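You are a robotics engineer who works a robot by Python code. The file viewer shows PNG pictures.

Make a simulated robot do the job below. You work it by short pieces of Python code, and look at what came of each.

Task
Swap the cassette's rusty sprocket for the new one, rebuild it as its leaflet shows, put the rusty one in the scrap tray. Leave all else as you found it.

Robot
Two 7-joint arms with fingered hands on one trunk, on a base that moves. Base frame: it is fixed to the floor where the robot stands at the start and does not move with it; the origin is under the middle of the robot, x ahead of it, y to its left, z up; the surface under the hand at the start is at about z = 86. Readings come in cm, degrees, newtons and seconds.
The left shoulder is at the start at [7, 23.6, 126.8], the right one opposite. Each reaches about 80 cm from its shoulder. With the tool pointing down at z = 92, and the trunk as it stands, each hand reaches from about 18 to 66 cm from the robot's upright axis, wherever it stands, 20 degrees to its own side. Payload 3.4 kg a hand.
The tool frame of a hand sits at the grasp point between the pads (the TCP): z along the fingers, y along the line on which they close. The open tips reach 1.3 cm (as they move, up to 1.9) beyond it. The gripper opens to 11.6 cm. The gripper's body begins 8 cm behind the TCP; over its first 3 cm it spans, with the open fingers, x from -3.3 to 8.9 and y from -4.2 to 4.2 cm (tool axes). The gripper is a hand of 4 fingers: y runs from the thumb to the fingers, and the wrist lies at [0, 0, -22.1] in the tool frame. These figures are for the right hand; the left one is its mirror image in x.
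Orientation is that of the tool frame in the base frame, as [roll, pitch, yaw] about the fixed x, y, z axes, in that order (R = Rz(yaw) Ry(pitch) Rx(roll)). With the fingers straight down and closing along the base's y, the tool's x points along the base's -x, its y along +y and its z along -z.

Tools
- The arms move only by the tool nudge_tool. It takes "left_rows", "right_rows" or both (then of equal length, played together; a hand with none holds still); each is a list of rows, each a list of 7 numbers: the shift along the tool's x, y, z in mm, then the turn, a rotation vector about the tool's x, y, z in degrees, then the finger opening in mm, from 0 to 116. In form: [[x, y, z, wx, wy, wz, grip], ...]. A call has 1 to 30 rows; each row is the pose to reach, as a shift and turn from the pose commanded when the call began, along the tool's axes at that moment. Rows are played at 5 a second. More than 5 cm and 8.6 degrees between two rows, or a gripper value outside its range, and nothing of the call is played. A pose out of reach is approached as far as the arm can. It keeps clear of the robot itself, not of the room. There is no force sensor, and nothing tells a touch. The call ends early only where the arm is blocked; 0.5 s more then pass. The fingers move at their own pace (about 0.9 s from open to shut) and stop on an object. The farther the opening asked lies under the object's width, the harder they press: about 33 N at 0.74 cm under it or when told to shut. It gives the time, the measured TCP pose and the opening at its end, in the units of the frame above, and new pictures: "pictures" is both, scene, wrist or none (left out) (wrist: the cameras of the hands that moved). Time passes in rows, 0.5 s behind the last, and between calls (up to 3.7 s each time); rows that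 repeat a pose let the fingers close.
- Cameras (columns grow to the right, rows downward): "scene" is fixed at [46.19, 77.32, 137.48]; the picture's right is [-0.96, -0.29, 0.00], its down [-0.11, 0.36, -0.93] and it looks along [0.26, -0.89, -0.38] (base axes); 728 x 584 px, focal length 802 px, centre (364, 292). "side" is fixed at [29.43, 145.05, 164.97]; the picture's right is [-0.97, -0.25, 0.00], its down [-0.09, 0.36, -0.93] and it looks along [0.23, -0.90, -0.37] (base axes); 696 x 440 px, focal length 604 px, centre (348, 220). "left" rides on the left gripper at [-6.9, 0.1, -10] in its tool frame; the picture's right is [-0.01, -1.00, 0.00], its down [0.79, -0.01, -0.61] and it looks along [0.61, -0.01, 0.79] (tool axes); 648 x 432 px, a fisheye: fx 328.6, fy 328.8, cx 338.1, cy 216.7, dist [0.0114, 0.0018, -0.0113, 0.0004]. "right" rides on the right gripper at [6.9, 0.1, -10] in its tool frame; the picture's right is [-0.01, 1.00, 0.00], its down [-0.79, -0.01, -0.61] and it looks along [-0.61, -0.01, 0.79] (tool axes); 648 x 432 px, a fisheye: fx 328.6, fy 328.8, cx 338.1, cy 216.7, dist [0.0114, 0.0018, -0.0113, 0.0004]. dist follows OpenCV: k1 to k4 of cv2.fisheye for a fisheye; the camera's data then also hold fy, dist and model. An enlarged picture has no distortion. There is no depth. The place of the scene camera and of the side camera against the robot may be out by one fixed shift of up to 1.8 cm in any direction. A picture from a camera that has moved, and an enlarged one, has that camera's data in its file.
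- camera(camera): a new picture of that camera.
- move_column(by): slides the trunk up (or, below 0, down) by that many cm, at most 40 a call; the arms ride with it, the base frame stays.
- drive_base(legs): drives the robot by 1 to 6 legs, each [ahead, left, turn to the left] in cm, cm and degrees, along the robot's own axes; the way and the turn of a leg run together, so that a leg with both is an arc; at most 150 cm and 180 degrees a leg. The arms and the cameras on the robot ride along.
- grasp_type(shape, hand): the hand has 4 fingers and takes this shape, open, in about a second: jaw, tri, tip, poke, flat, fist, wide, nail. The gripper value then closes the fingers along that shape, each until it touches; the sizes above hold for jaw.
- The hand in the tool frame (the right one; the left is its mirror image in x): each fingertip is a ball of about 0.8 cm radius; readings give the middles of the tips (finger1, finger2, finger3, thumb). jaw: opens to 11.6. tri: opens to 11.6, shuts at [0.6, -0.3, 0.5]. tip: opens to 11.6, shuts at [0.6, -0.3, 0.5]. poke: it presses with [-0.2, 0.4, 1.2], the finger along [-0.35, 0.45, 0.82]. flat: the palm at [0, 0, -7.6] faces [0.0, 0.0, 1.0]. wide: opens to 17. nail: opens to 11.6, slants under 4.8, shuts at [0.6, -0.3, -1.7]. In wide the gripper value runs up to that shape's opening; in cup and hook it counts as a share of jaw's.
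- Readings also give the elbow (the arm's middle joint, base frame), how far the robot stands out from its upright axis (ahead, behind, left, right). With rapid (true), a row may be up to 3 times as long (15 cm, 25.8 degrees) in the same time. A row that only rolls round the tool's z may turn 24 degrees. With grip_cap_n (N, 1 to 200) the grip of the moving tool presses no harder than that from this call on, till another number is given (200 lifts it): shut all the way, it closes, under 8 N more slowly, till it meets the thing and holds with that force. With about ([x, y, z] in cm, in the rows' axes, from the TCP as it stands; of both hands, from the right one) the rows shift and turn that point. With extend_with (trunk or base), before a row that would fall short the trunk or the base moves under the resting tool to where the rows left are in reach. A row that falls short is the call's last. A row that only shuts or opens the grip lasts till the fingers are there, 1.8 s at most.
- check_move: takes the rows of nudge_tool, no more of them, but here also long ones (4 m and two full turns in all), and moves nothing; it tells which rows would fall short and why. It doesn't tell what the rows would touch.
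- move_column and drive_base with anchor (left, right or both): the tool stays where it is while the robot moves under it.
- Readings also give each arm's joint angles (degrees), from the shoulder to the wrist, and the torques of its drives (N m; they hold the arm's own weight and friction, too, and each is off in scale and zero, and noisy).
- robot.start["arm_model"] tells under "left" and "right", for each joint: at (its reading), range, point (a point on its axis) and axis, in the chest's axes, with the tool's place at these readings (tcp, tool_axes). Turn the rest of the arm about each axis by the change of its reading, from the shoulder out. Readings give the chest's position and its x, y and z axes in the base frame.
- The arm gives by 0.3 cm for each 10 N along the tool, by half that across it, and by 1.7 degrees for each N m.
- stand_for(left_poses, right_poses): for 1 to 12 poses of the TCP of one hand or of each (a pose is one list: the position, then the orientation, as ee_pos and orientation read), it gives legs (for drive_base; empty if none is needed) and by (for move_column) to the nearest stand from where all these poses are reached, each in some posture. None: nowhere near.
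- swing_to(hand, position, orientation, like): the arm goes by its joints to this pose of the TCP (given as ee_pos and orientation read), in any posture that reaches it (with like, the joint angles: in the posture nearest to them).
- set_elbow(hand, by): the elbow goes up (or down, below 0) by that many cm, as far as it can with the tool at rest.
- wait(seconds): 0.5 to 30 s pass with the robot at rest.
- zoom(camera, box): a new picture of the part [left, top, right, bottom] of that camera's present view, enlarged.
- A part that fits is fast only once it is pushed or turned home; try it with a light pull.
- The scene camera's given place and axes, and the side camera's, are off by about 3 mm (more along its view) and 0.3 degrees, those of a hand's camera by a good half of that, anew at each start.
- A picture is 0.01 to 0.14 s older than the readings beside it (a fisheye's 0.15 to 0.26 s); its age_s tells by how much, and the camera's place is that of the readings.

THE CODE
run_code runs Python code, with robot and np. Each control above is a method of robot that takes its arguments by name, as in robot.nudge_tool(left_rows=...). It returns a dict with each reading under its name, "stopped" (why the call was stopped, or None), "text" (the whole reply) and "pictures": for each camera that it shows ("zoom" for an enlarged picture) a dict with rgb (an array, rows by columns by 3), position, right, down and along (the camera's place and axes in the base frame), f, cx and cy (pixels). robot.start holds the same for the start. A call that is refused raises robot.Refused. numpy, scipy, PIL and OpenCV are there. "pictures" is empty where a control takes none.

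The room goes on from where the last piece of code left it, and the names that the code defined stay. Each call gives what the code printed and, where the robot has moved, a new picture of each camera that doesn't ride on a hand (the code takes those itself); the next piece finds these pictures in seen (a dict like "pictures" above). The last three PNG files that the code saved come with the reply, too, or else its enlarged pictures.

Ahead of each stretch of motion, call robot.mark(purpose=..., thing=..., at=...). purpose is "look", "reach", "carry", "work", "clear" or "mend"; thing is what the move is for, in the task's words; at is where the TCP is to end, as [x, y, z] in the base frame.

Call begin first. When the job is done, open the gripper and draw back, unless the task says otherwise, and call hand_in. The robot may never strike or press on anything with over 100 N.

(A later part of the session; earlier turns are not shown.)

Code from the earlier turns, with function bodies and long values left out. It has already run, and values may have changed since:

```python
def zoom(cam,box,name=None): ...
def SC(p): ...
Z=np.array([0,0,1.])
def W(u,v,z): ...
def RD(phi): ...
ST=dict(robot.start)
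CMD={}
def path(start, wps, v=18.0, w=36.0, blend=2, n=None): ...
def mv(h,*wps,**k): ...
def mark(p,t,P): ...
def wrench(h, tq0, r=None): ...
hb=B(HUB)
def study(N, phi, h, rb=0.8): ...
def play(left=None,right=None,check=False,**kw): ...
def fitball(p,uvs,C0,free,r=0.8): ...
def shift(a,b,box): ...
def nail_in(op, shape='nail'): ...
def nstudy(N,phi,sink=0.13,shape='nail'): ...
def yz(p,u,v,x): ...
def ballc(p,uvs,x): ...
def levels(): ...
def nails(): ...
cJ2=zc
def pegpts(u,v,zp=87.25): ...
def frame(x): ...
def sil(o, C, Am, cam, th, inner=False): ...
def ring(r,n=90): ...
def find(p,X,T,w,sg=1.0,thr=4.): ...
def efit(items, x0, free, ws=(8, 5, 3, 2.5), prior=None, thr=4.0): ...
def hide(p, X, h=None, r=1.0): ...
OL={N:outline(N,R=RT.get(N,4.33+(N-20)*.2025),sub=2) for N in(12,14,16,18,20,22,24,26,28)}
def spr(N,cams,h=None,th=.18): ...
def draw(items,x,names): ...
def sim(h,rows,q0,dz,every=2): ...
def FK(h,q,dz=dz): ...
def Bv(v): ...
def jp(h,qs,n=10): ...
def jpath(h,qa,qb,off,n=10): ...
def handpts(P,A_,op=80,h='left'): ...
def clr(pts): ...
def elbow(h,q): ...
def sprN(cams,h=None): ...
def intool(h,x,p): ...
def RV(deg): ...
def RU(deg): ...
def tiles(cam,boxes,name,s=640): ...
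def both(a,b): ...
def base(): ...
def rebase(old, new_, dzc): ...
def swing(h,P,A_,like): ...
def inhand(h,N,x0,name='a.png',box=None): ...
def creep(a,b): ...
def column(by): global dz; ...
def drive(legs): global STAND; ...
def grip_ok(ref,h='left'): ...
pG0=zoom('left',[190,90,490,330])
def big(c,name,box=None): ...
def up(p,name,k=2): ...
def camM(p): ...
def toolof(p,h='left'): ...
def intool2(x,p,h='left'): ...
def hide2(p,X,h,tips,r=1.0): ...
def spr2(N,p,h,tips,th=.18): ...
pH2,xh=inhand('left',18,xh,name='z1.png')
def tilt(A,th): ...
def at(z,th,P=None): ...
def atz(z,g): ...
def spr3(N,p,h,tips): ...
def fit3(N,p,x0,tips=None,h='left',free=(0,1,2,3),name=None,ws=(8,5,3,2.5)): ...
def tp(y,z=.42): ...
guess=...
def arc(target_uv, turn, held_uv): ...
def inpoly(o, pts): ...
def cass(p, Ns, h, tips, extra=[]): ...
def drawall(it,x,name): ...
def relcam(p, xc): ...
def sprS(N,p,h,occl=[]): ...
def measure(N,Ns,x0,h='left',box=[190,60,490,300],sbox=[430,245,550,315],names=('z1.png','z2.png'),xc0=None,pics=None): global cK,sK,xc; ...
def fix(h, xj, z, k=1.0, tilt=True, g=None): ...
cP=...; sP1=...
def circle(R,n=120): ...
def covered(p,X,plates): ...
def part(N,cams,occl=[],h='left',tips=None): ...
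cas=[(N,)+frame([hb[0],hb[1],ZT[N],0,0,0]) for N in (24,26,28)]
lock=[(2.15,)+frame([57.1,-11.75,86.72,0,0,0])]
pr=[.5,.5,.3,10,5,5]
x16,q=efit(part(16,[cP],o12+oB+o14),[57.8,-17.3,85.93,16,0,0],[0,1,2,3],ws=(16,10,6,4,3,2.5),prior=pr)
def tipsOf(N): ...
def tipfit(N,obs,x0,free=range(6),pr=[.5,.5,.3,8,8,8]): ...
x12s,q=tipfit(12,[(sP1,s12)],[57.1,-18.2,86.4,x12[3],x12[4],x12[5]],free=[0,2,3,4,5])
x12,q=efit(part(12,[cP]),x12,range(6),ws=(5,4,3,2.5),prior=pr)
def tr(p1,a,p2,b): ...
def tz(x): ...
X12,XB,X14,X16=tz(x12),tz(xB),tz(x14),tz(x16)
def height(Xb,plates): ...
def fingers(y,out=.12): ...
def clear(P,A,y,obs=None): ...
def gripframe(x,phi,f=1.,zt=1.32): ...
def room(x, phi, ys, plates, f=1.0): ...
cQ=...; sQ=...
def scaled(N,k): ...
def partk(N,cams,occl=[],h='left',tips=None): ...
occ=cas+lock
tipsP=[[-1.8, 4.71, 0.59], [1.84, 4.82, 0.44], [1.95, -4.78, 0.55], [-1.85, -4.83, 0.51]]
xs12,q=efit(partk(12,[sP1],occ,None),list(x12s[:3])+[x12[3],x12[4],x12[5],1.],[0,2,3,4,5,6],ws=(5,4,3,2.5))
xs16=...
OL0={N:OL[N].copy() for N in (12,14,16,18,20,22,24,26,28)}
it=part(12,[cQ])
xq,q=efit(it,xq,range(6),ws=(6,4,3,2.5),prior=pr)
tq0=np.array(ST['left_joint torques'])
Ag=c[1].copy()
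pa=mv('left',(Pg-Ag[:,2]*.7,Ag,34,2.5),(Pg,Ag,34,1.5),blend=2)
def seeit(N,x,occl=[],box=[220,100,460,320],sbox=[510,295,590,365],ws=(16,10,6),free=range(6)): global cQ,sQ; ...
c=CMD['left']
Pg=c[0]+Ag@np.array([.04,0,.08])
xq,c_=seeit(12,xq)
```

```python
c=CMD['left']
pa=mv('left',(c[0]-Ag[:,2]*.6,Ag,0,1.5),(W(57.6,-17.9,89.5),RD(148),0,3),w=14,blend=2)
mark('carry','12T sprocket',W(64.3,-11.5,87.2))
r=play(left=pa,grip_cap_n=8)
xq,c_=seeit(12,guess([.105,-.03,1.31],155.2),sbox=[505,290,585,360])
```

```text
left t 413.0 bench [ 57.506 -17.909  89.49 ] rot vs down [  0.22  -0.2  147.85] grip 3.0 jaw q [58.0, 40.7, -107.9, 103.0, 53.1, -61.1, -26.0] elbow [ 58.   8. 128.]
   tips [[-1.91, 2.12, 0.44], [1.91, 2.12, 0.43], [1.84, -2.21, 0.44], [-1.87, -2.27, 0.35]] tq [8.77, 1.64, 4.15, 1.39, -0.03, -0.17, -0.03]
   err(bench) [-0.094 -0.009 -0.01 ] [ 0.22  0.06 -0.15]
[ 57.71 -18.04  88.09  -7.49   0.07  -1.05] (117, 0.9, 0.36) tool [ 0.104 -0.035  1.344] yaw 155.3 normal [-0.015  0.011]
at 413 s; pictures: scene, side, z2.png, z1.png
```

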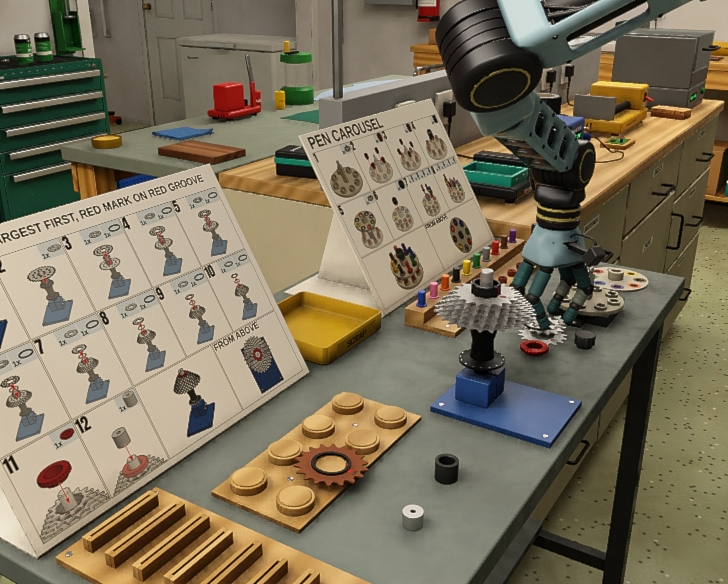

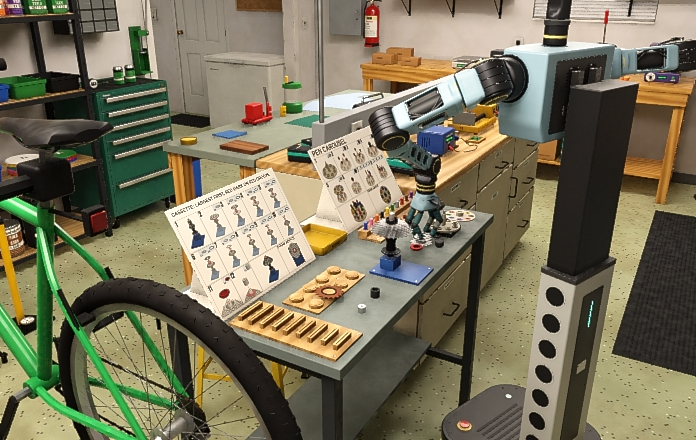

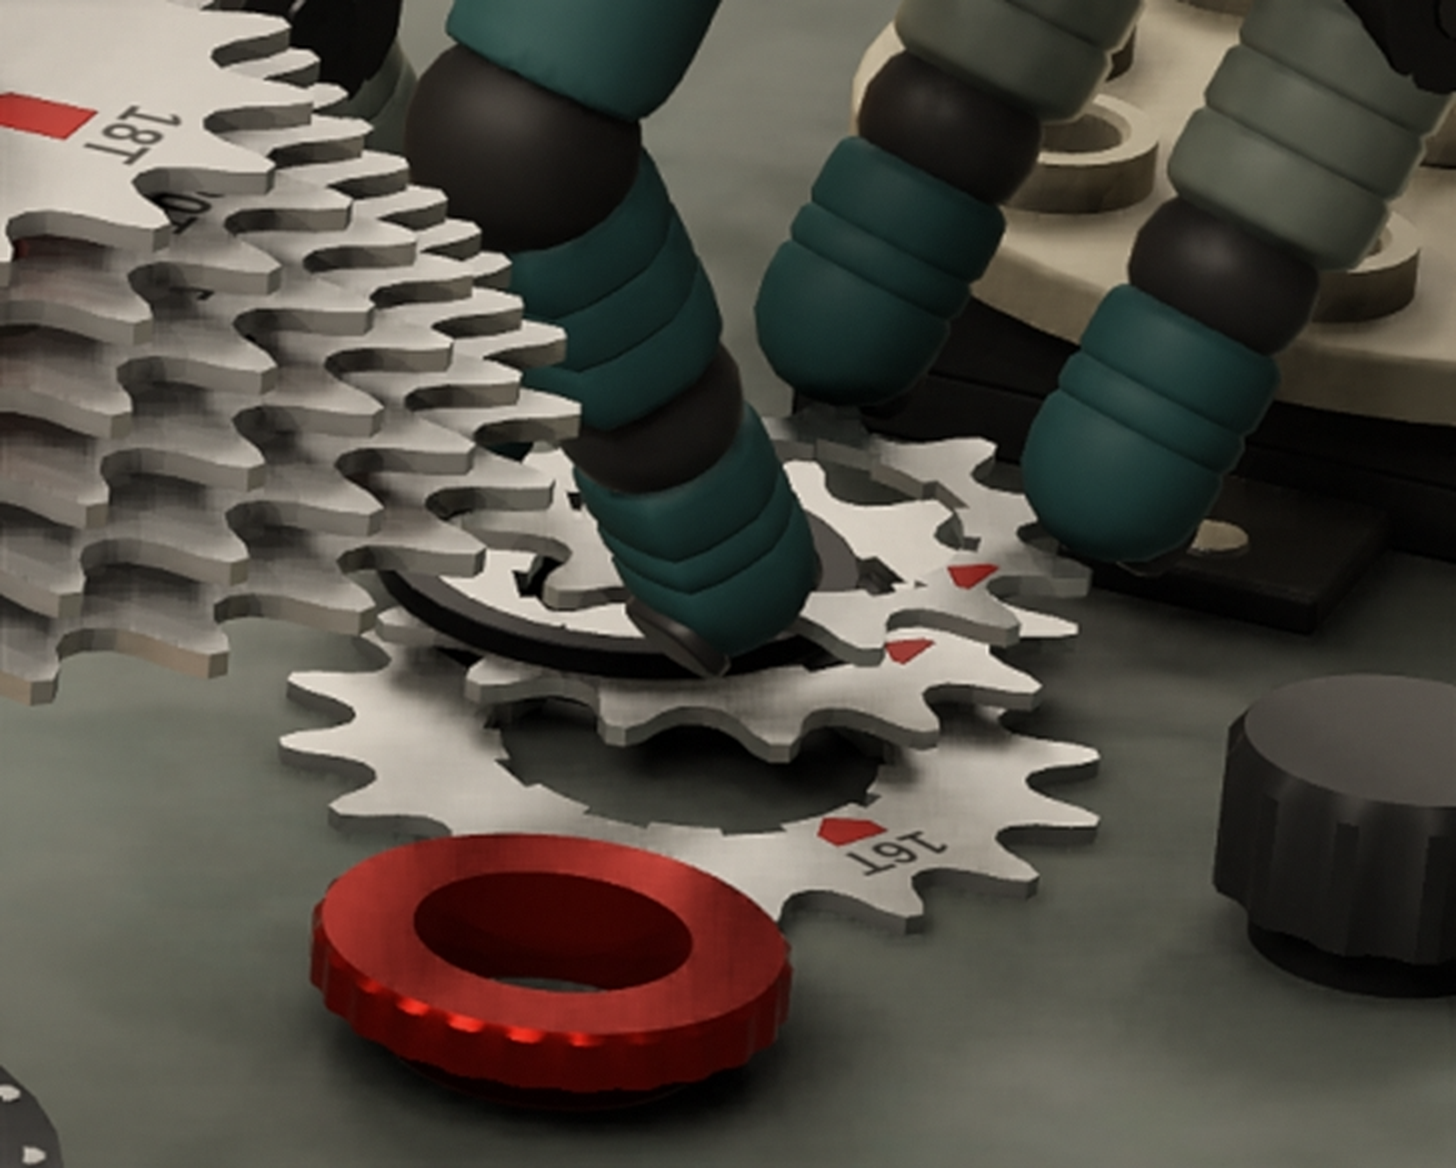

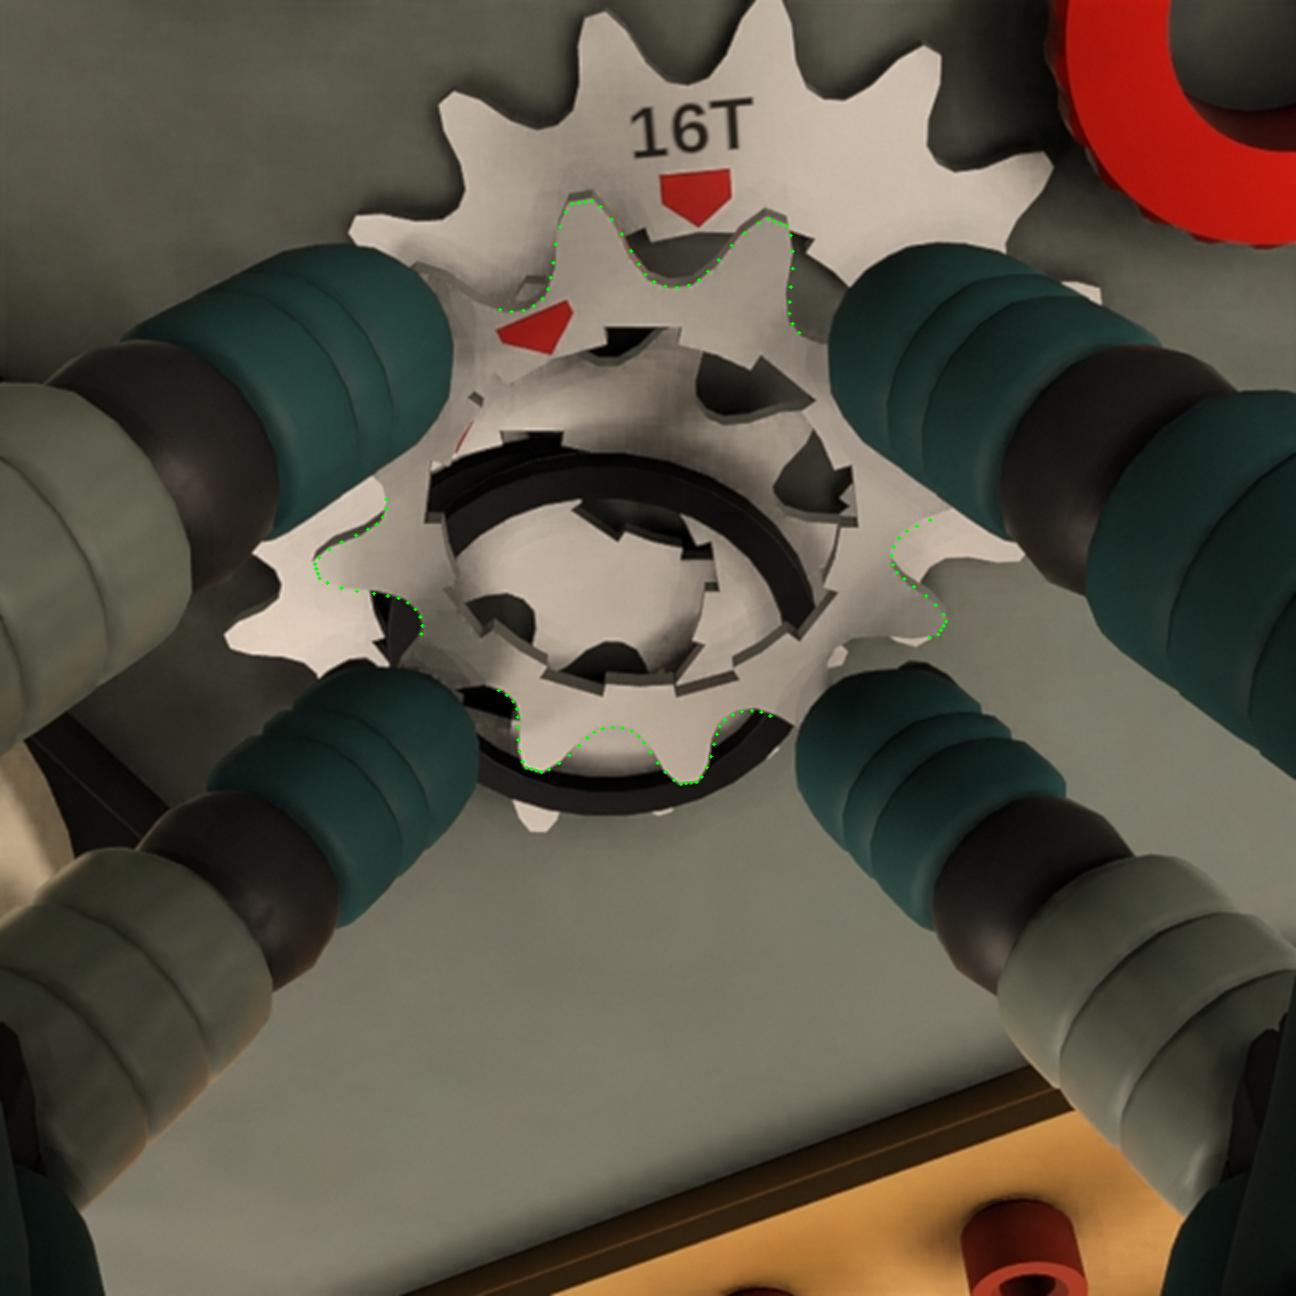

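```python
Ap=RD(155.3);Pp=W(64.2,-11.5,87.28)
pa=mv('left',(Pp+Z*1.8,Ap,0,7),(Pp+Z*.6,Ap,0,4),(Pp,Ap,0,1.5),w=20,blend=2)
r=play(left=pa,grip_cap_n=8);print(wrench('left',tq0))
x12p,c_=seeit(12,guess([.105,-.03,1.34],155.3),sbox=None)
```

```text
left t 416.0 bench [ 64.094 -11.405  87.28 ] rot vs down [ -0.14   0.03 155.35] grip 3.04 jaw q [57.8, 47.7, -107.0, 93.1, 60.4, -52.7, -35.8] elbow [ 57.  11. 129.]
   tips [[-1.91, 2.12, 0.44], [1.91, 2.12, 0.43], [1.84, -2.21, 0.44], [-1.87, -2.27, 0.35]] tq [7.44, 2.26, 3.49, -0.26, -0.18, -0.1, -0.05]
   err(bench) [-0.106  0.095 -0.   ] [-0.06 -0.08  0.05]
[ 2.81  1.29 -3.63 -0.22  0.37  0.04]
[ 64.32 -11.58  86.07   0.     0.2   -0.51] (135, 0.93, 0.27) tool [ 0.084 -0.044  1.323] yaw 155.3 normal [-0.005  0.01 ]
at 416 s; pictures: scene, side, z1.png
```

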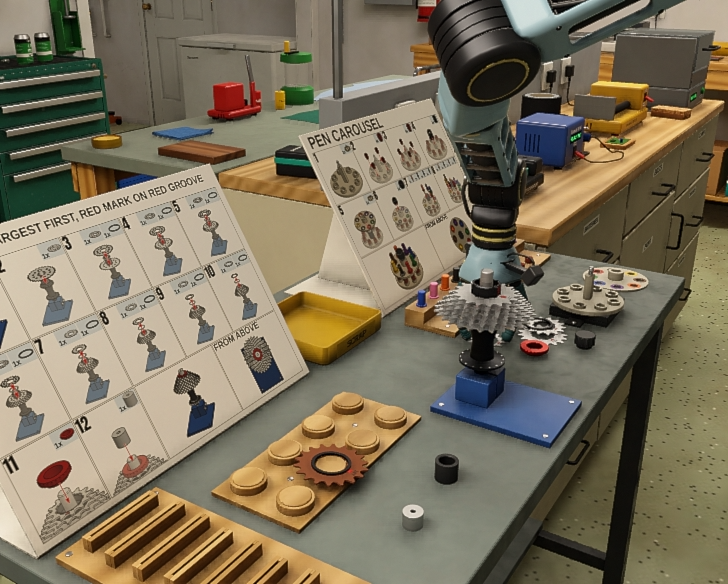

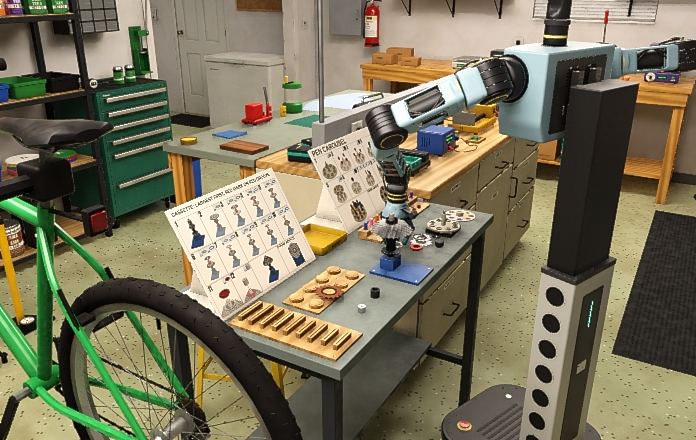

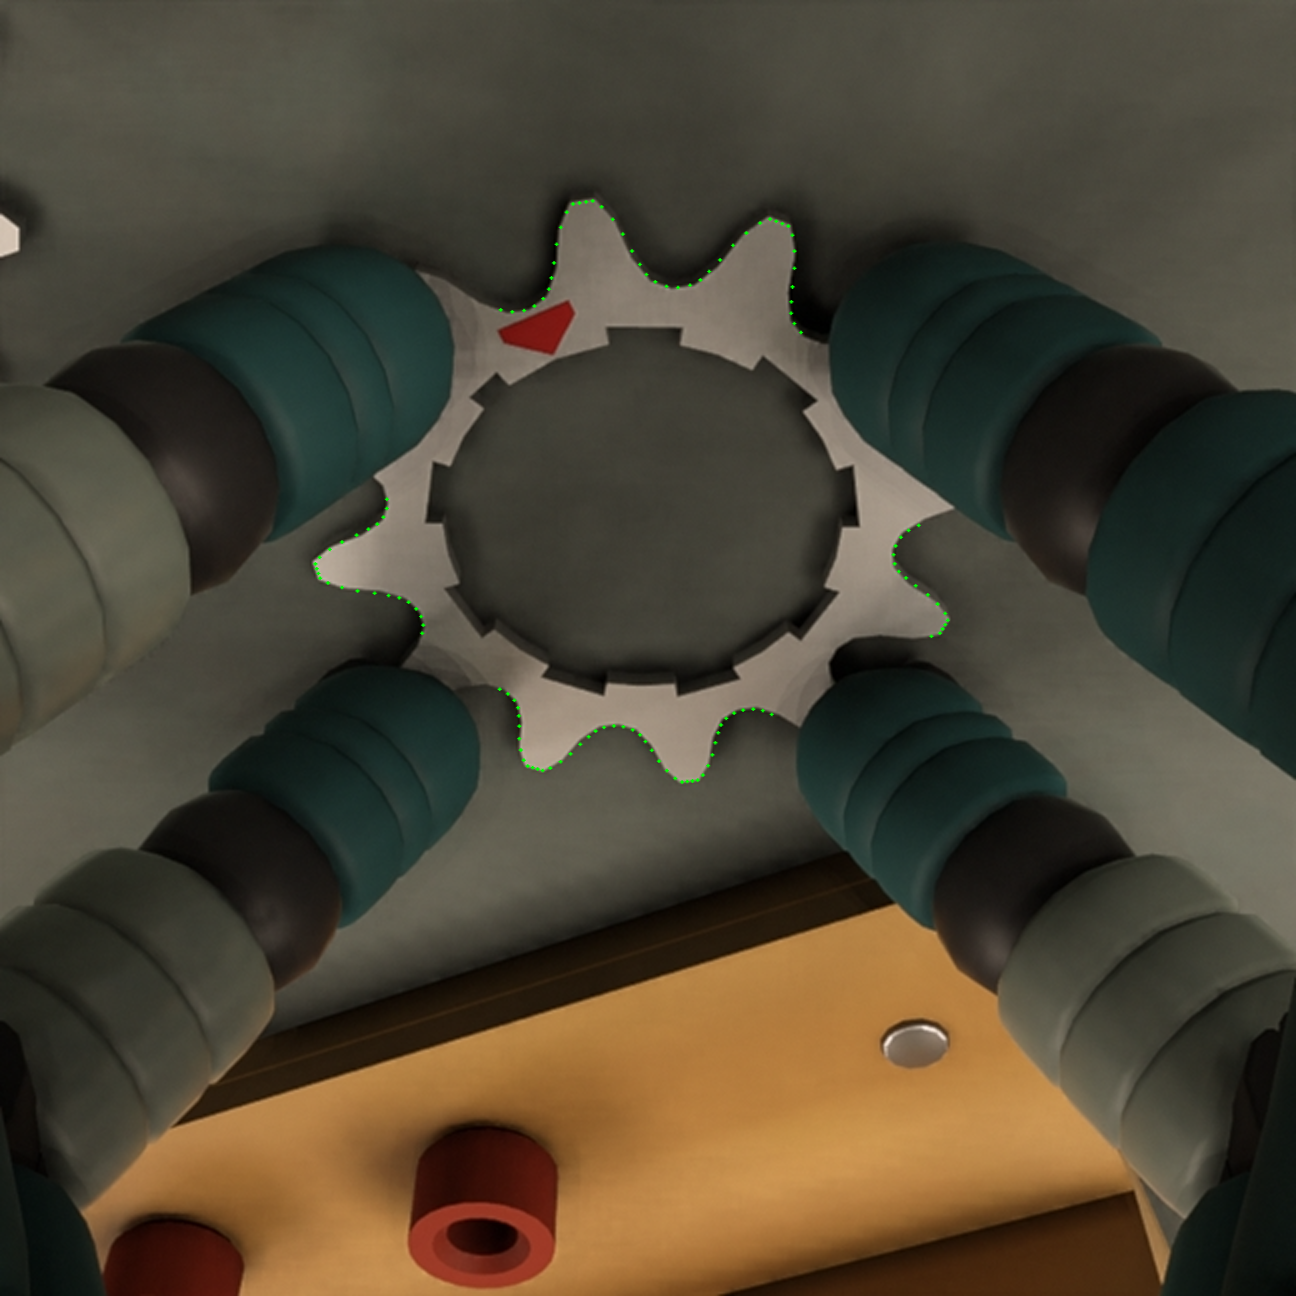

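```python
c=CMD['left'];P=c[0].copy();A=c[1].copy()
pa=[[P,A,33],[P+Z*.1,A,37]]
pa+=path(pa[-1],[(P+Z*2.2,A,37,7),(W(59.6,-19.55,90.0),RD(180),28),(W(59.6,-19.55,89.3),RD(180),24,3)],v=12,w=36,blend=2)
mark('reach','spacer',W(59.6,-19.55,88))
r=play(left=pa,grip_cap_n=8)
xB,c_=seeit('s',[59.7,-19.6,86.72,0,0,-1],sbox=[505,295,585,365],free=[0,1,2,4,5],ws=(25,16,10,6))
```

```text
left t 418.8 bench [ 59.536 -19.607  89.41 ] rot vs down [ -0.31   0.   179.95] grip 2.25 jaw q [55.2, 38.1, -102.3, 97.6, 54.5, -62.9, 1.3] elbow [ 58.   7. 127.]
   tips [[-1.89, 2.01, 0.44], [1.95, 2.01, 0.54], [1.93, -1.89, 0.41], [-1.93, -2.02, 0.45]] tq [8.16, 0.58, 4.46, 0.84, -0.03, -0.03, -0.1]
   err(bench) [-0.064 -0.057  0.11 ] [-0.05 -0.19 -0.05]
[ 59.62 -19.68  86.75   0.    -0.53   0.17] (133, 0.96, 0.26) tool [-0.031 -0.036  2.619] yaw 179.8 normal [ 0.008 -0.004]
at 419 s; pictures: scene, side, z2.png, z1.png
```

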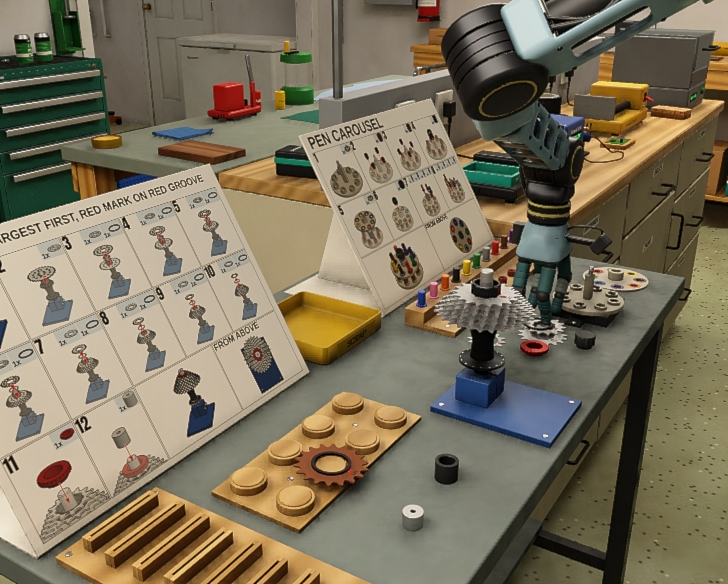

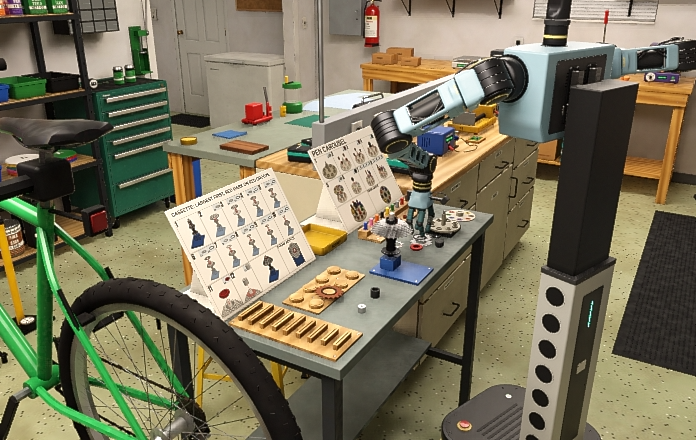

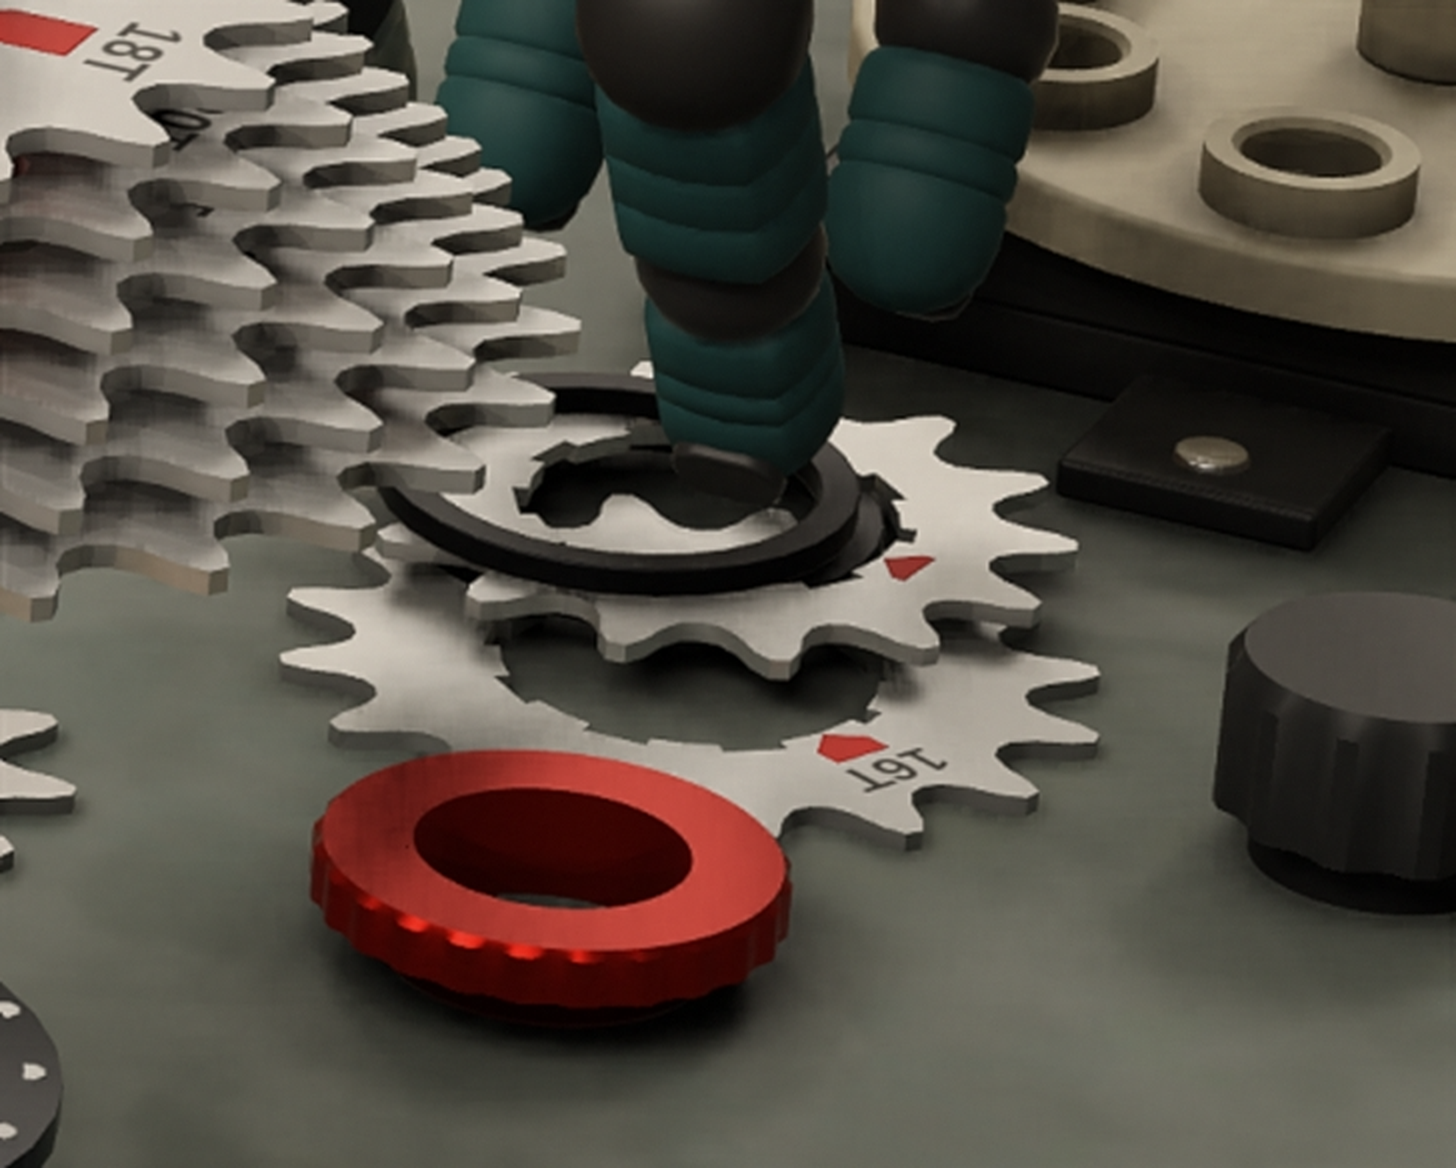

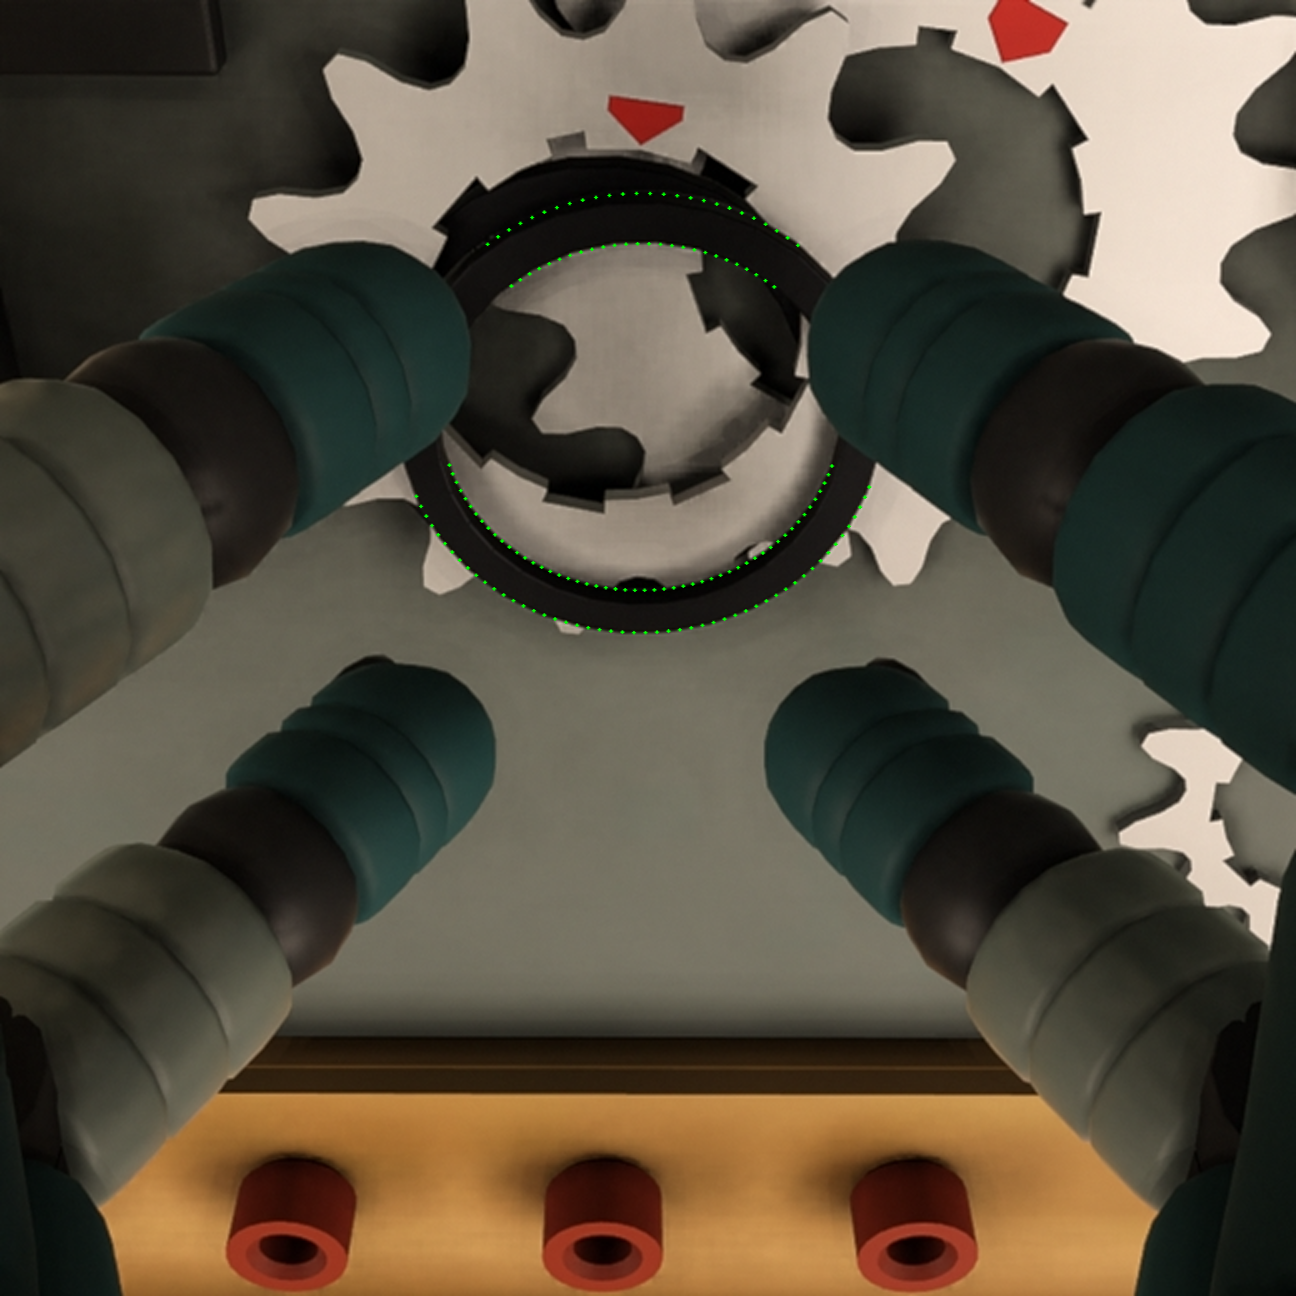

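```python
tq0=np.array(ST['left_joint torques'])
c=CMD['left'];Ag=c[1].copy();Pg=c[0]+Ag@(c_-np.array([.10,-.02,1.2]))
pa=mv('left',(Pg-Ag[:,2]*.7,Ag,20,2.5),(Pg,Ag,20,1.5),blend=2)
for s in pa: s[2]=20
r=play(left=pa,grip_cap_n=8);print(wrench('left',tq0))
xB,c_=seeit('s',xB,sbox=[505,295,585,365],free=[0,1,2,4,5])
```

```text
left t 420.0 bench [ 59.266 -19.496  88.12 ] rot vs down [ -0.31   0.   179.95] grip 1.96 jaw q [53.8, 36.8, -102.6, 95.0, 53.8, -61.4, 0.9] elbow [ 58.   7. 126.]
   tips [[-1.91, 1.78, 0.48], [1.89, 1.81, 0.51], [1.92, -1.83, 0.5], [-1.91, -1.83, 0.51]] tq [7.92, 1.4, 3.54, 0.43, -0.16, 0.02, -0.04]
   err(bench) [-0.203  0.038  0.239] [-0.05 -0.19 -0.05]
[ 0.21  0.78 -2.59 -0.11 -0.1   0.05]
[ 59.66 -19.57  86.69   0.    -0.26   0.16] (117, 0.98, 0.24) tool [ 0.165 -0.04   1.347] yaw 179.7 normal [ 0.008 -0.001]
at 420 s; pictures: scene, side, z2.png, z1.png
```

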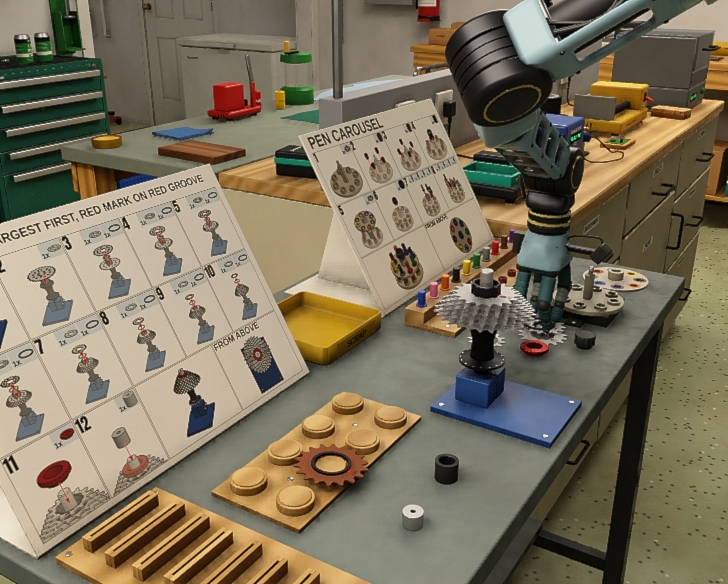

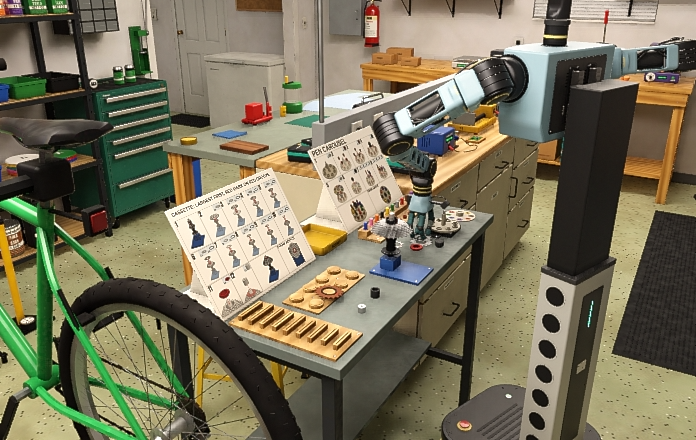

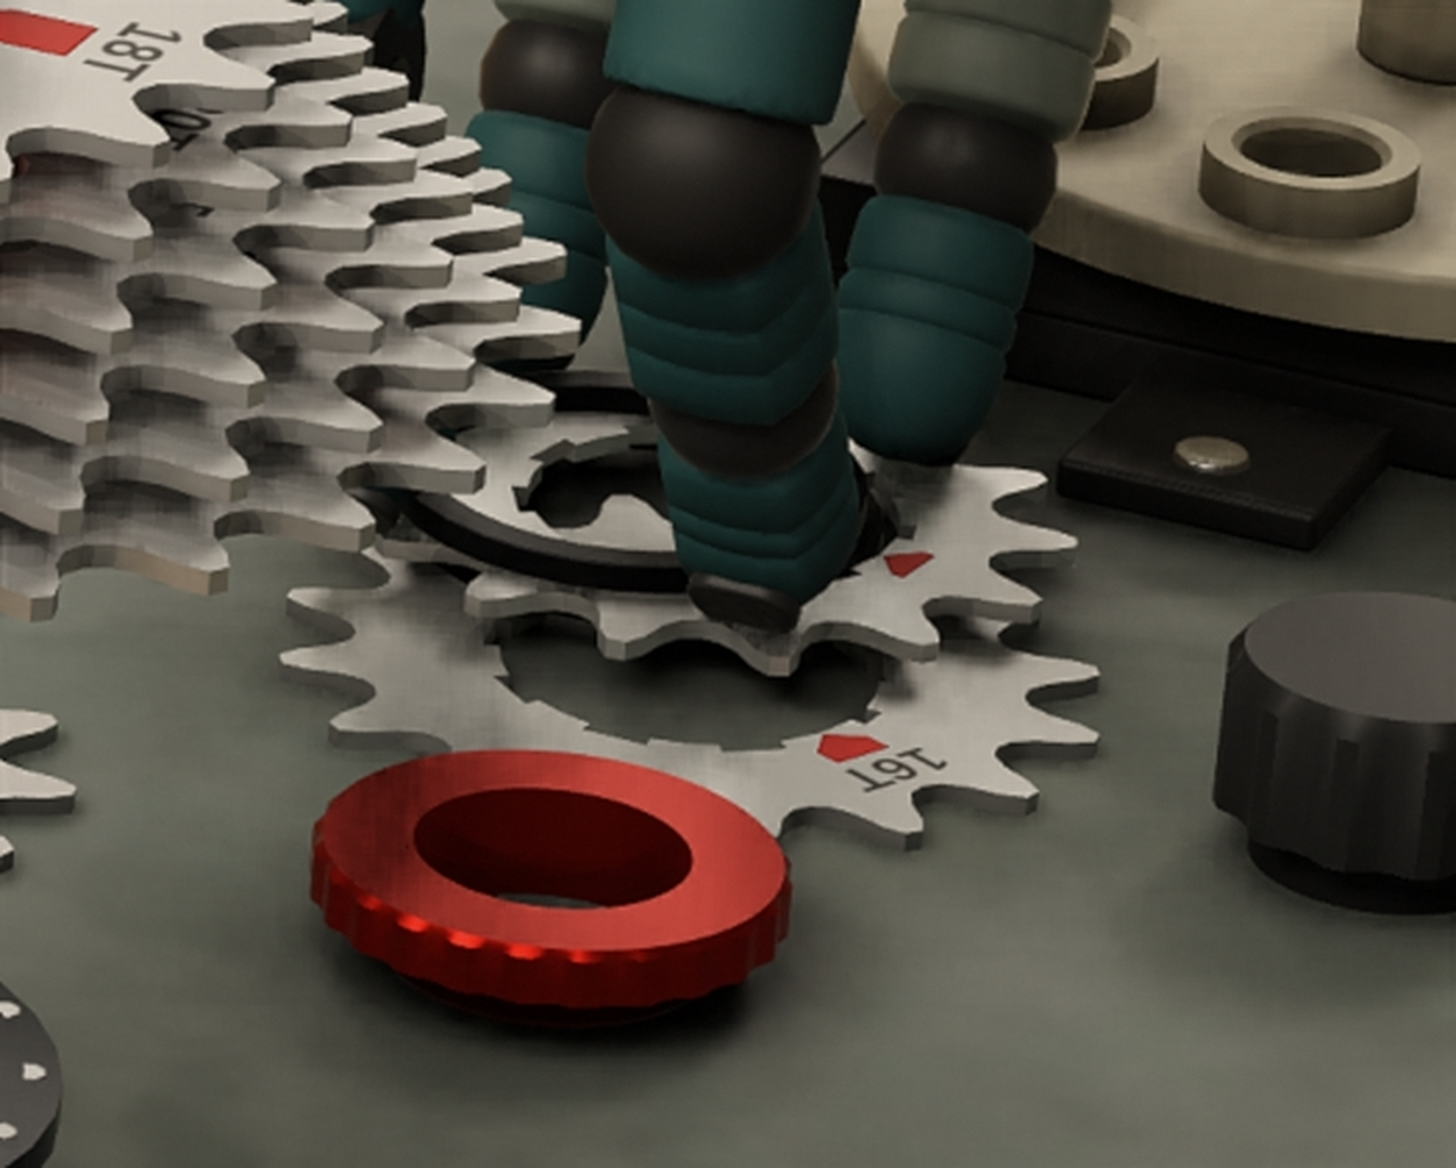

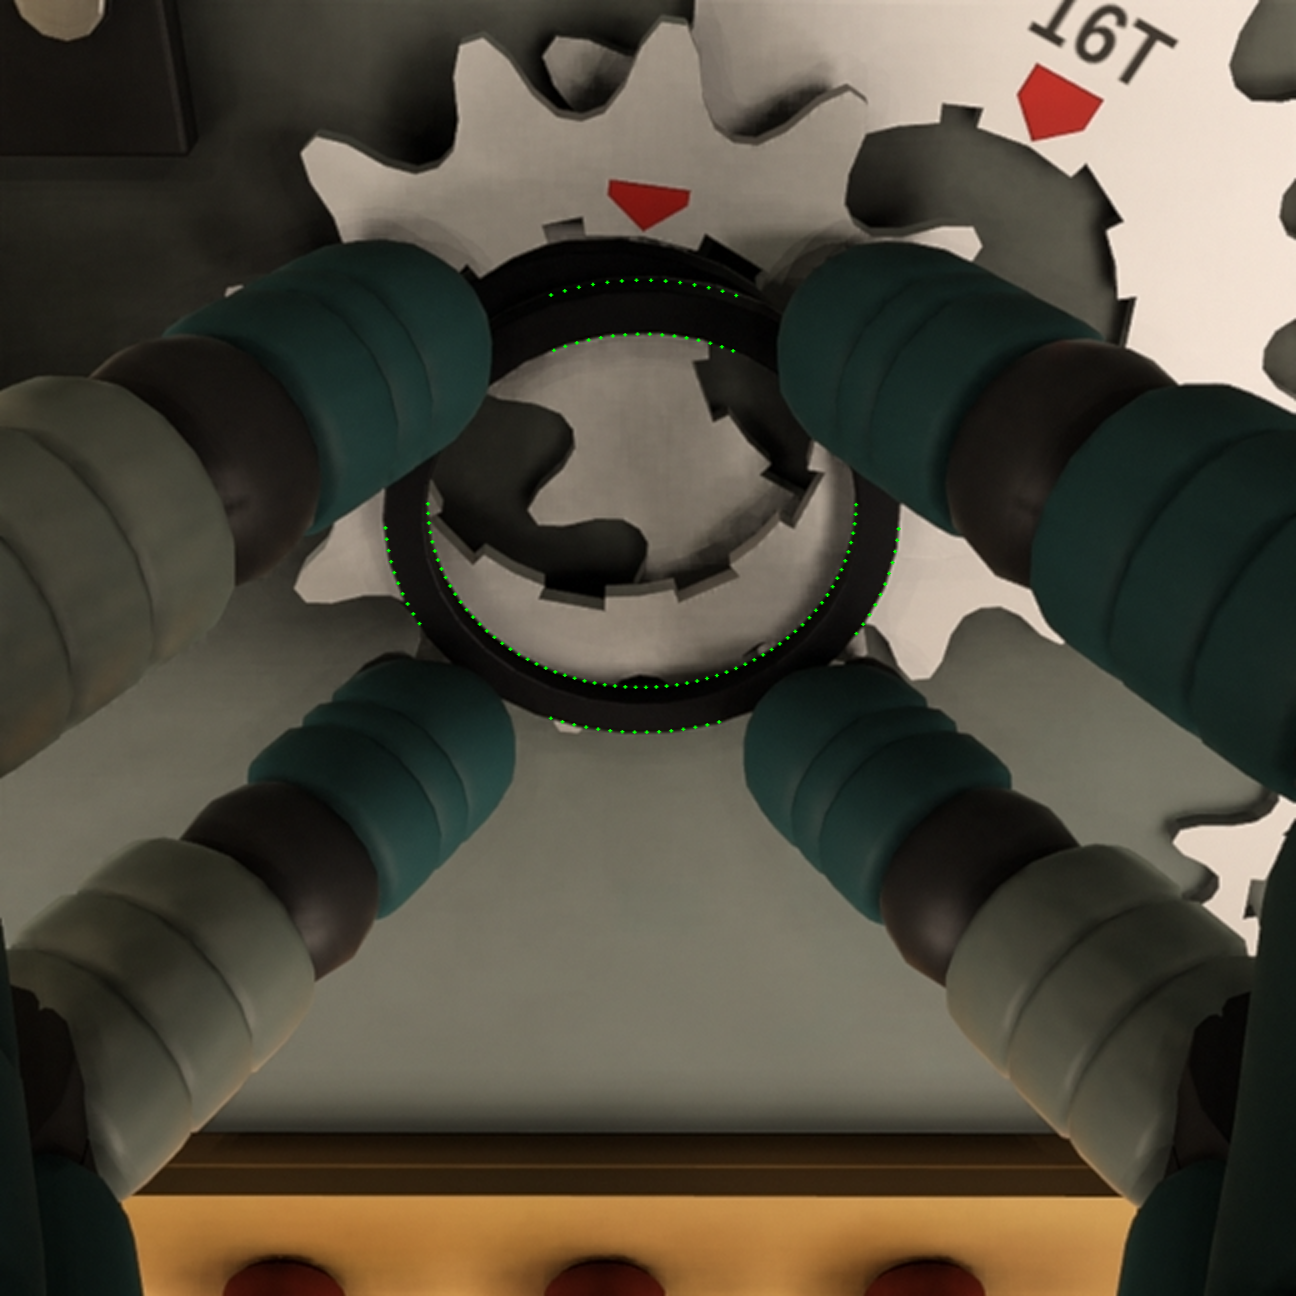

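```python
c=CMD['left'];Pg=c[0]+Ag@np.array([.06,0,.04])
r=play(left=[[Pg,Ag,g] for g in (16,12,8,0,0)],grip_cap_n=8);print(wrench('left',tq0))
xB,c_=seeit('s',xB,sbox=None,free=[0,1,2,4,5])
if ST['left_grip_width']>0.8 and abs(c_[0]-.1)<.15:
    mark('carry','spacer',W(hb[0],hb[1],101.9))
    r=play(left=mv('left',(Pg+Z*.5,Ag,0,1.5),(Pg+Z*1.5,Ag,0,3),blend=2),grip_cap_n=8)
    xB,c_=seeit('s',guess(c_,180)[:3]+[0,0,0],sbox=[505,290,585,360],free=[0,1,2,4,5])
```

```text
left t 421.4 bench [ 59.464 -19.575  87.83 ] rot vs down [ -0.31   0.   179.95] grip 1.86 jaw q [53.8, 36.7, -102.6, 94.7, 53.8, -61.2, 0.7] elbow [ 58.   6. 126.]
   tips [[-1.86, 1.51, 0.34], [1.91, 1.4, 0.39], [1.91, -1.5, 0.39], [-1.92, -1.43, 0.34]] tq [7.24, 1.44, 3.21, 0.08, -0.06, -0.07, -0.04]
   err(bench) [-0.064 -0.042 -0.011] [-0.05 -0.19 -0.05]
[ 0.08  0.85 -4.09 -0.09 -0.03  0.05]
[ 59.5  -19.68  86.78   0.    -0.47   0.5 ] (86, 0.92, 0.28) tool [-0.012  0.016  1.187] yaw 179.9 normal [ 0.014 -0.005]
left t 422.8 bench [ 59.608 -19.494  89.29 ] rot vs down [ -0.31   0.   179.95] grip 1.84 jaw q [54.9, 38.2, -102.0, 97.7, 54.2, -63.0, 1.1] elbow [ 57.   7. 127.]
   tips [[-1.86, 1.51, 0.34], [1.91, 1.4, 0.39], [1.91, -1.5, 0.39], [-1.92, -1.43, 0.34]] tq [9.39, 2.04, 4.1, 0.97, -0.1, -0.16, 0.01]
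   err(bench) [ 0.079  0.04  -0.051] [-0.05 -0.19 -0.05]
[ 59.59 -19.59  88.11   0.    -0.5    0.34] (94, 1.0, 0.25) tool [-0.021  0.008  1.198] yaw 179.8 normal [ 0.01  -0.006]
at 423 s; pictures: scene, side, z2.png, z1.png
```

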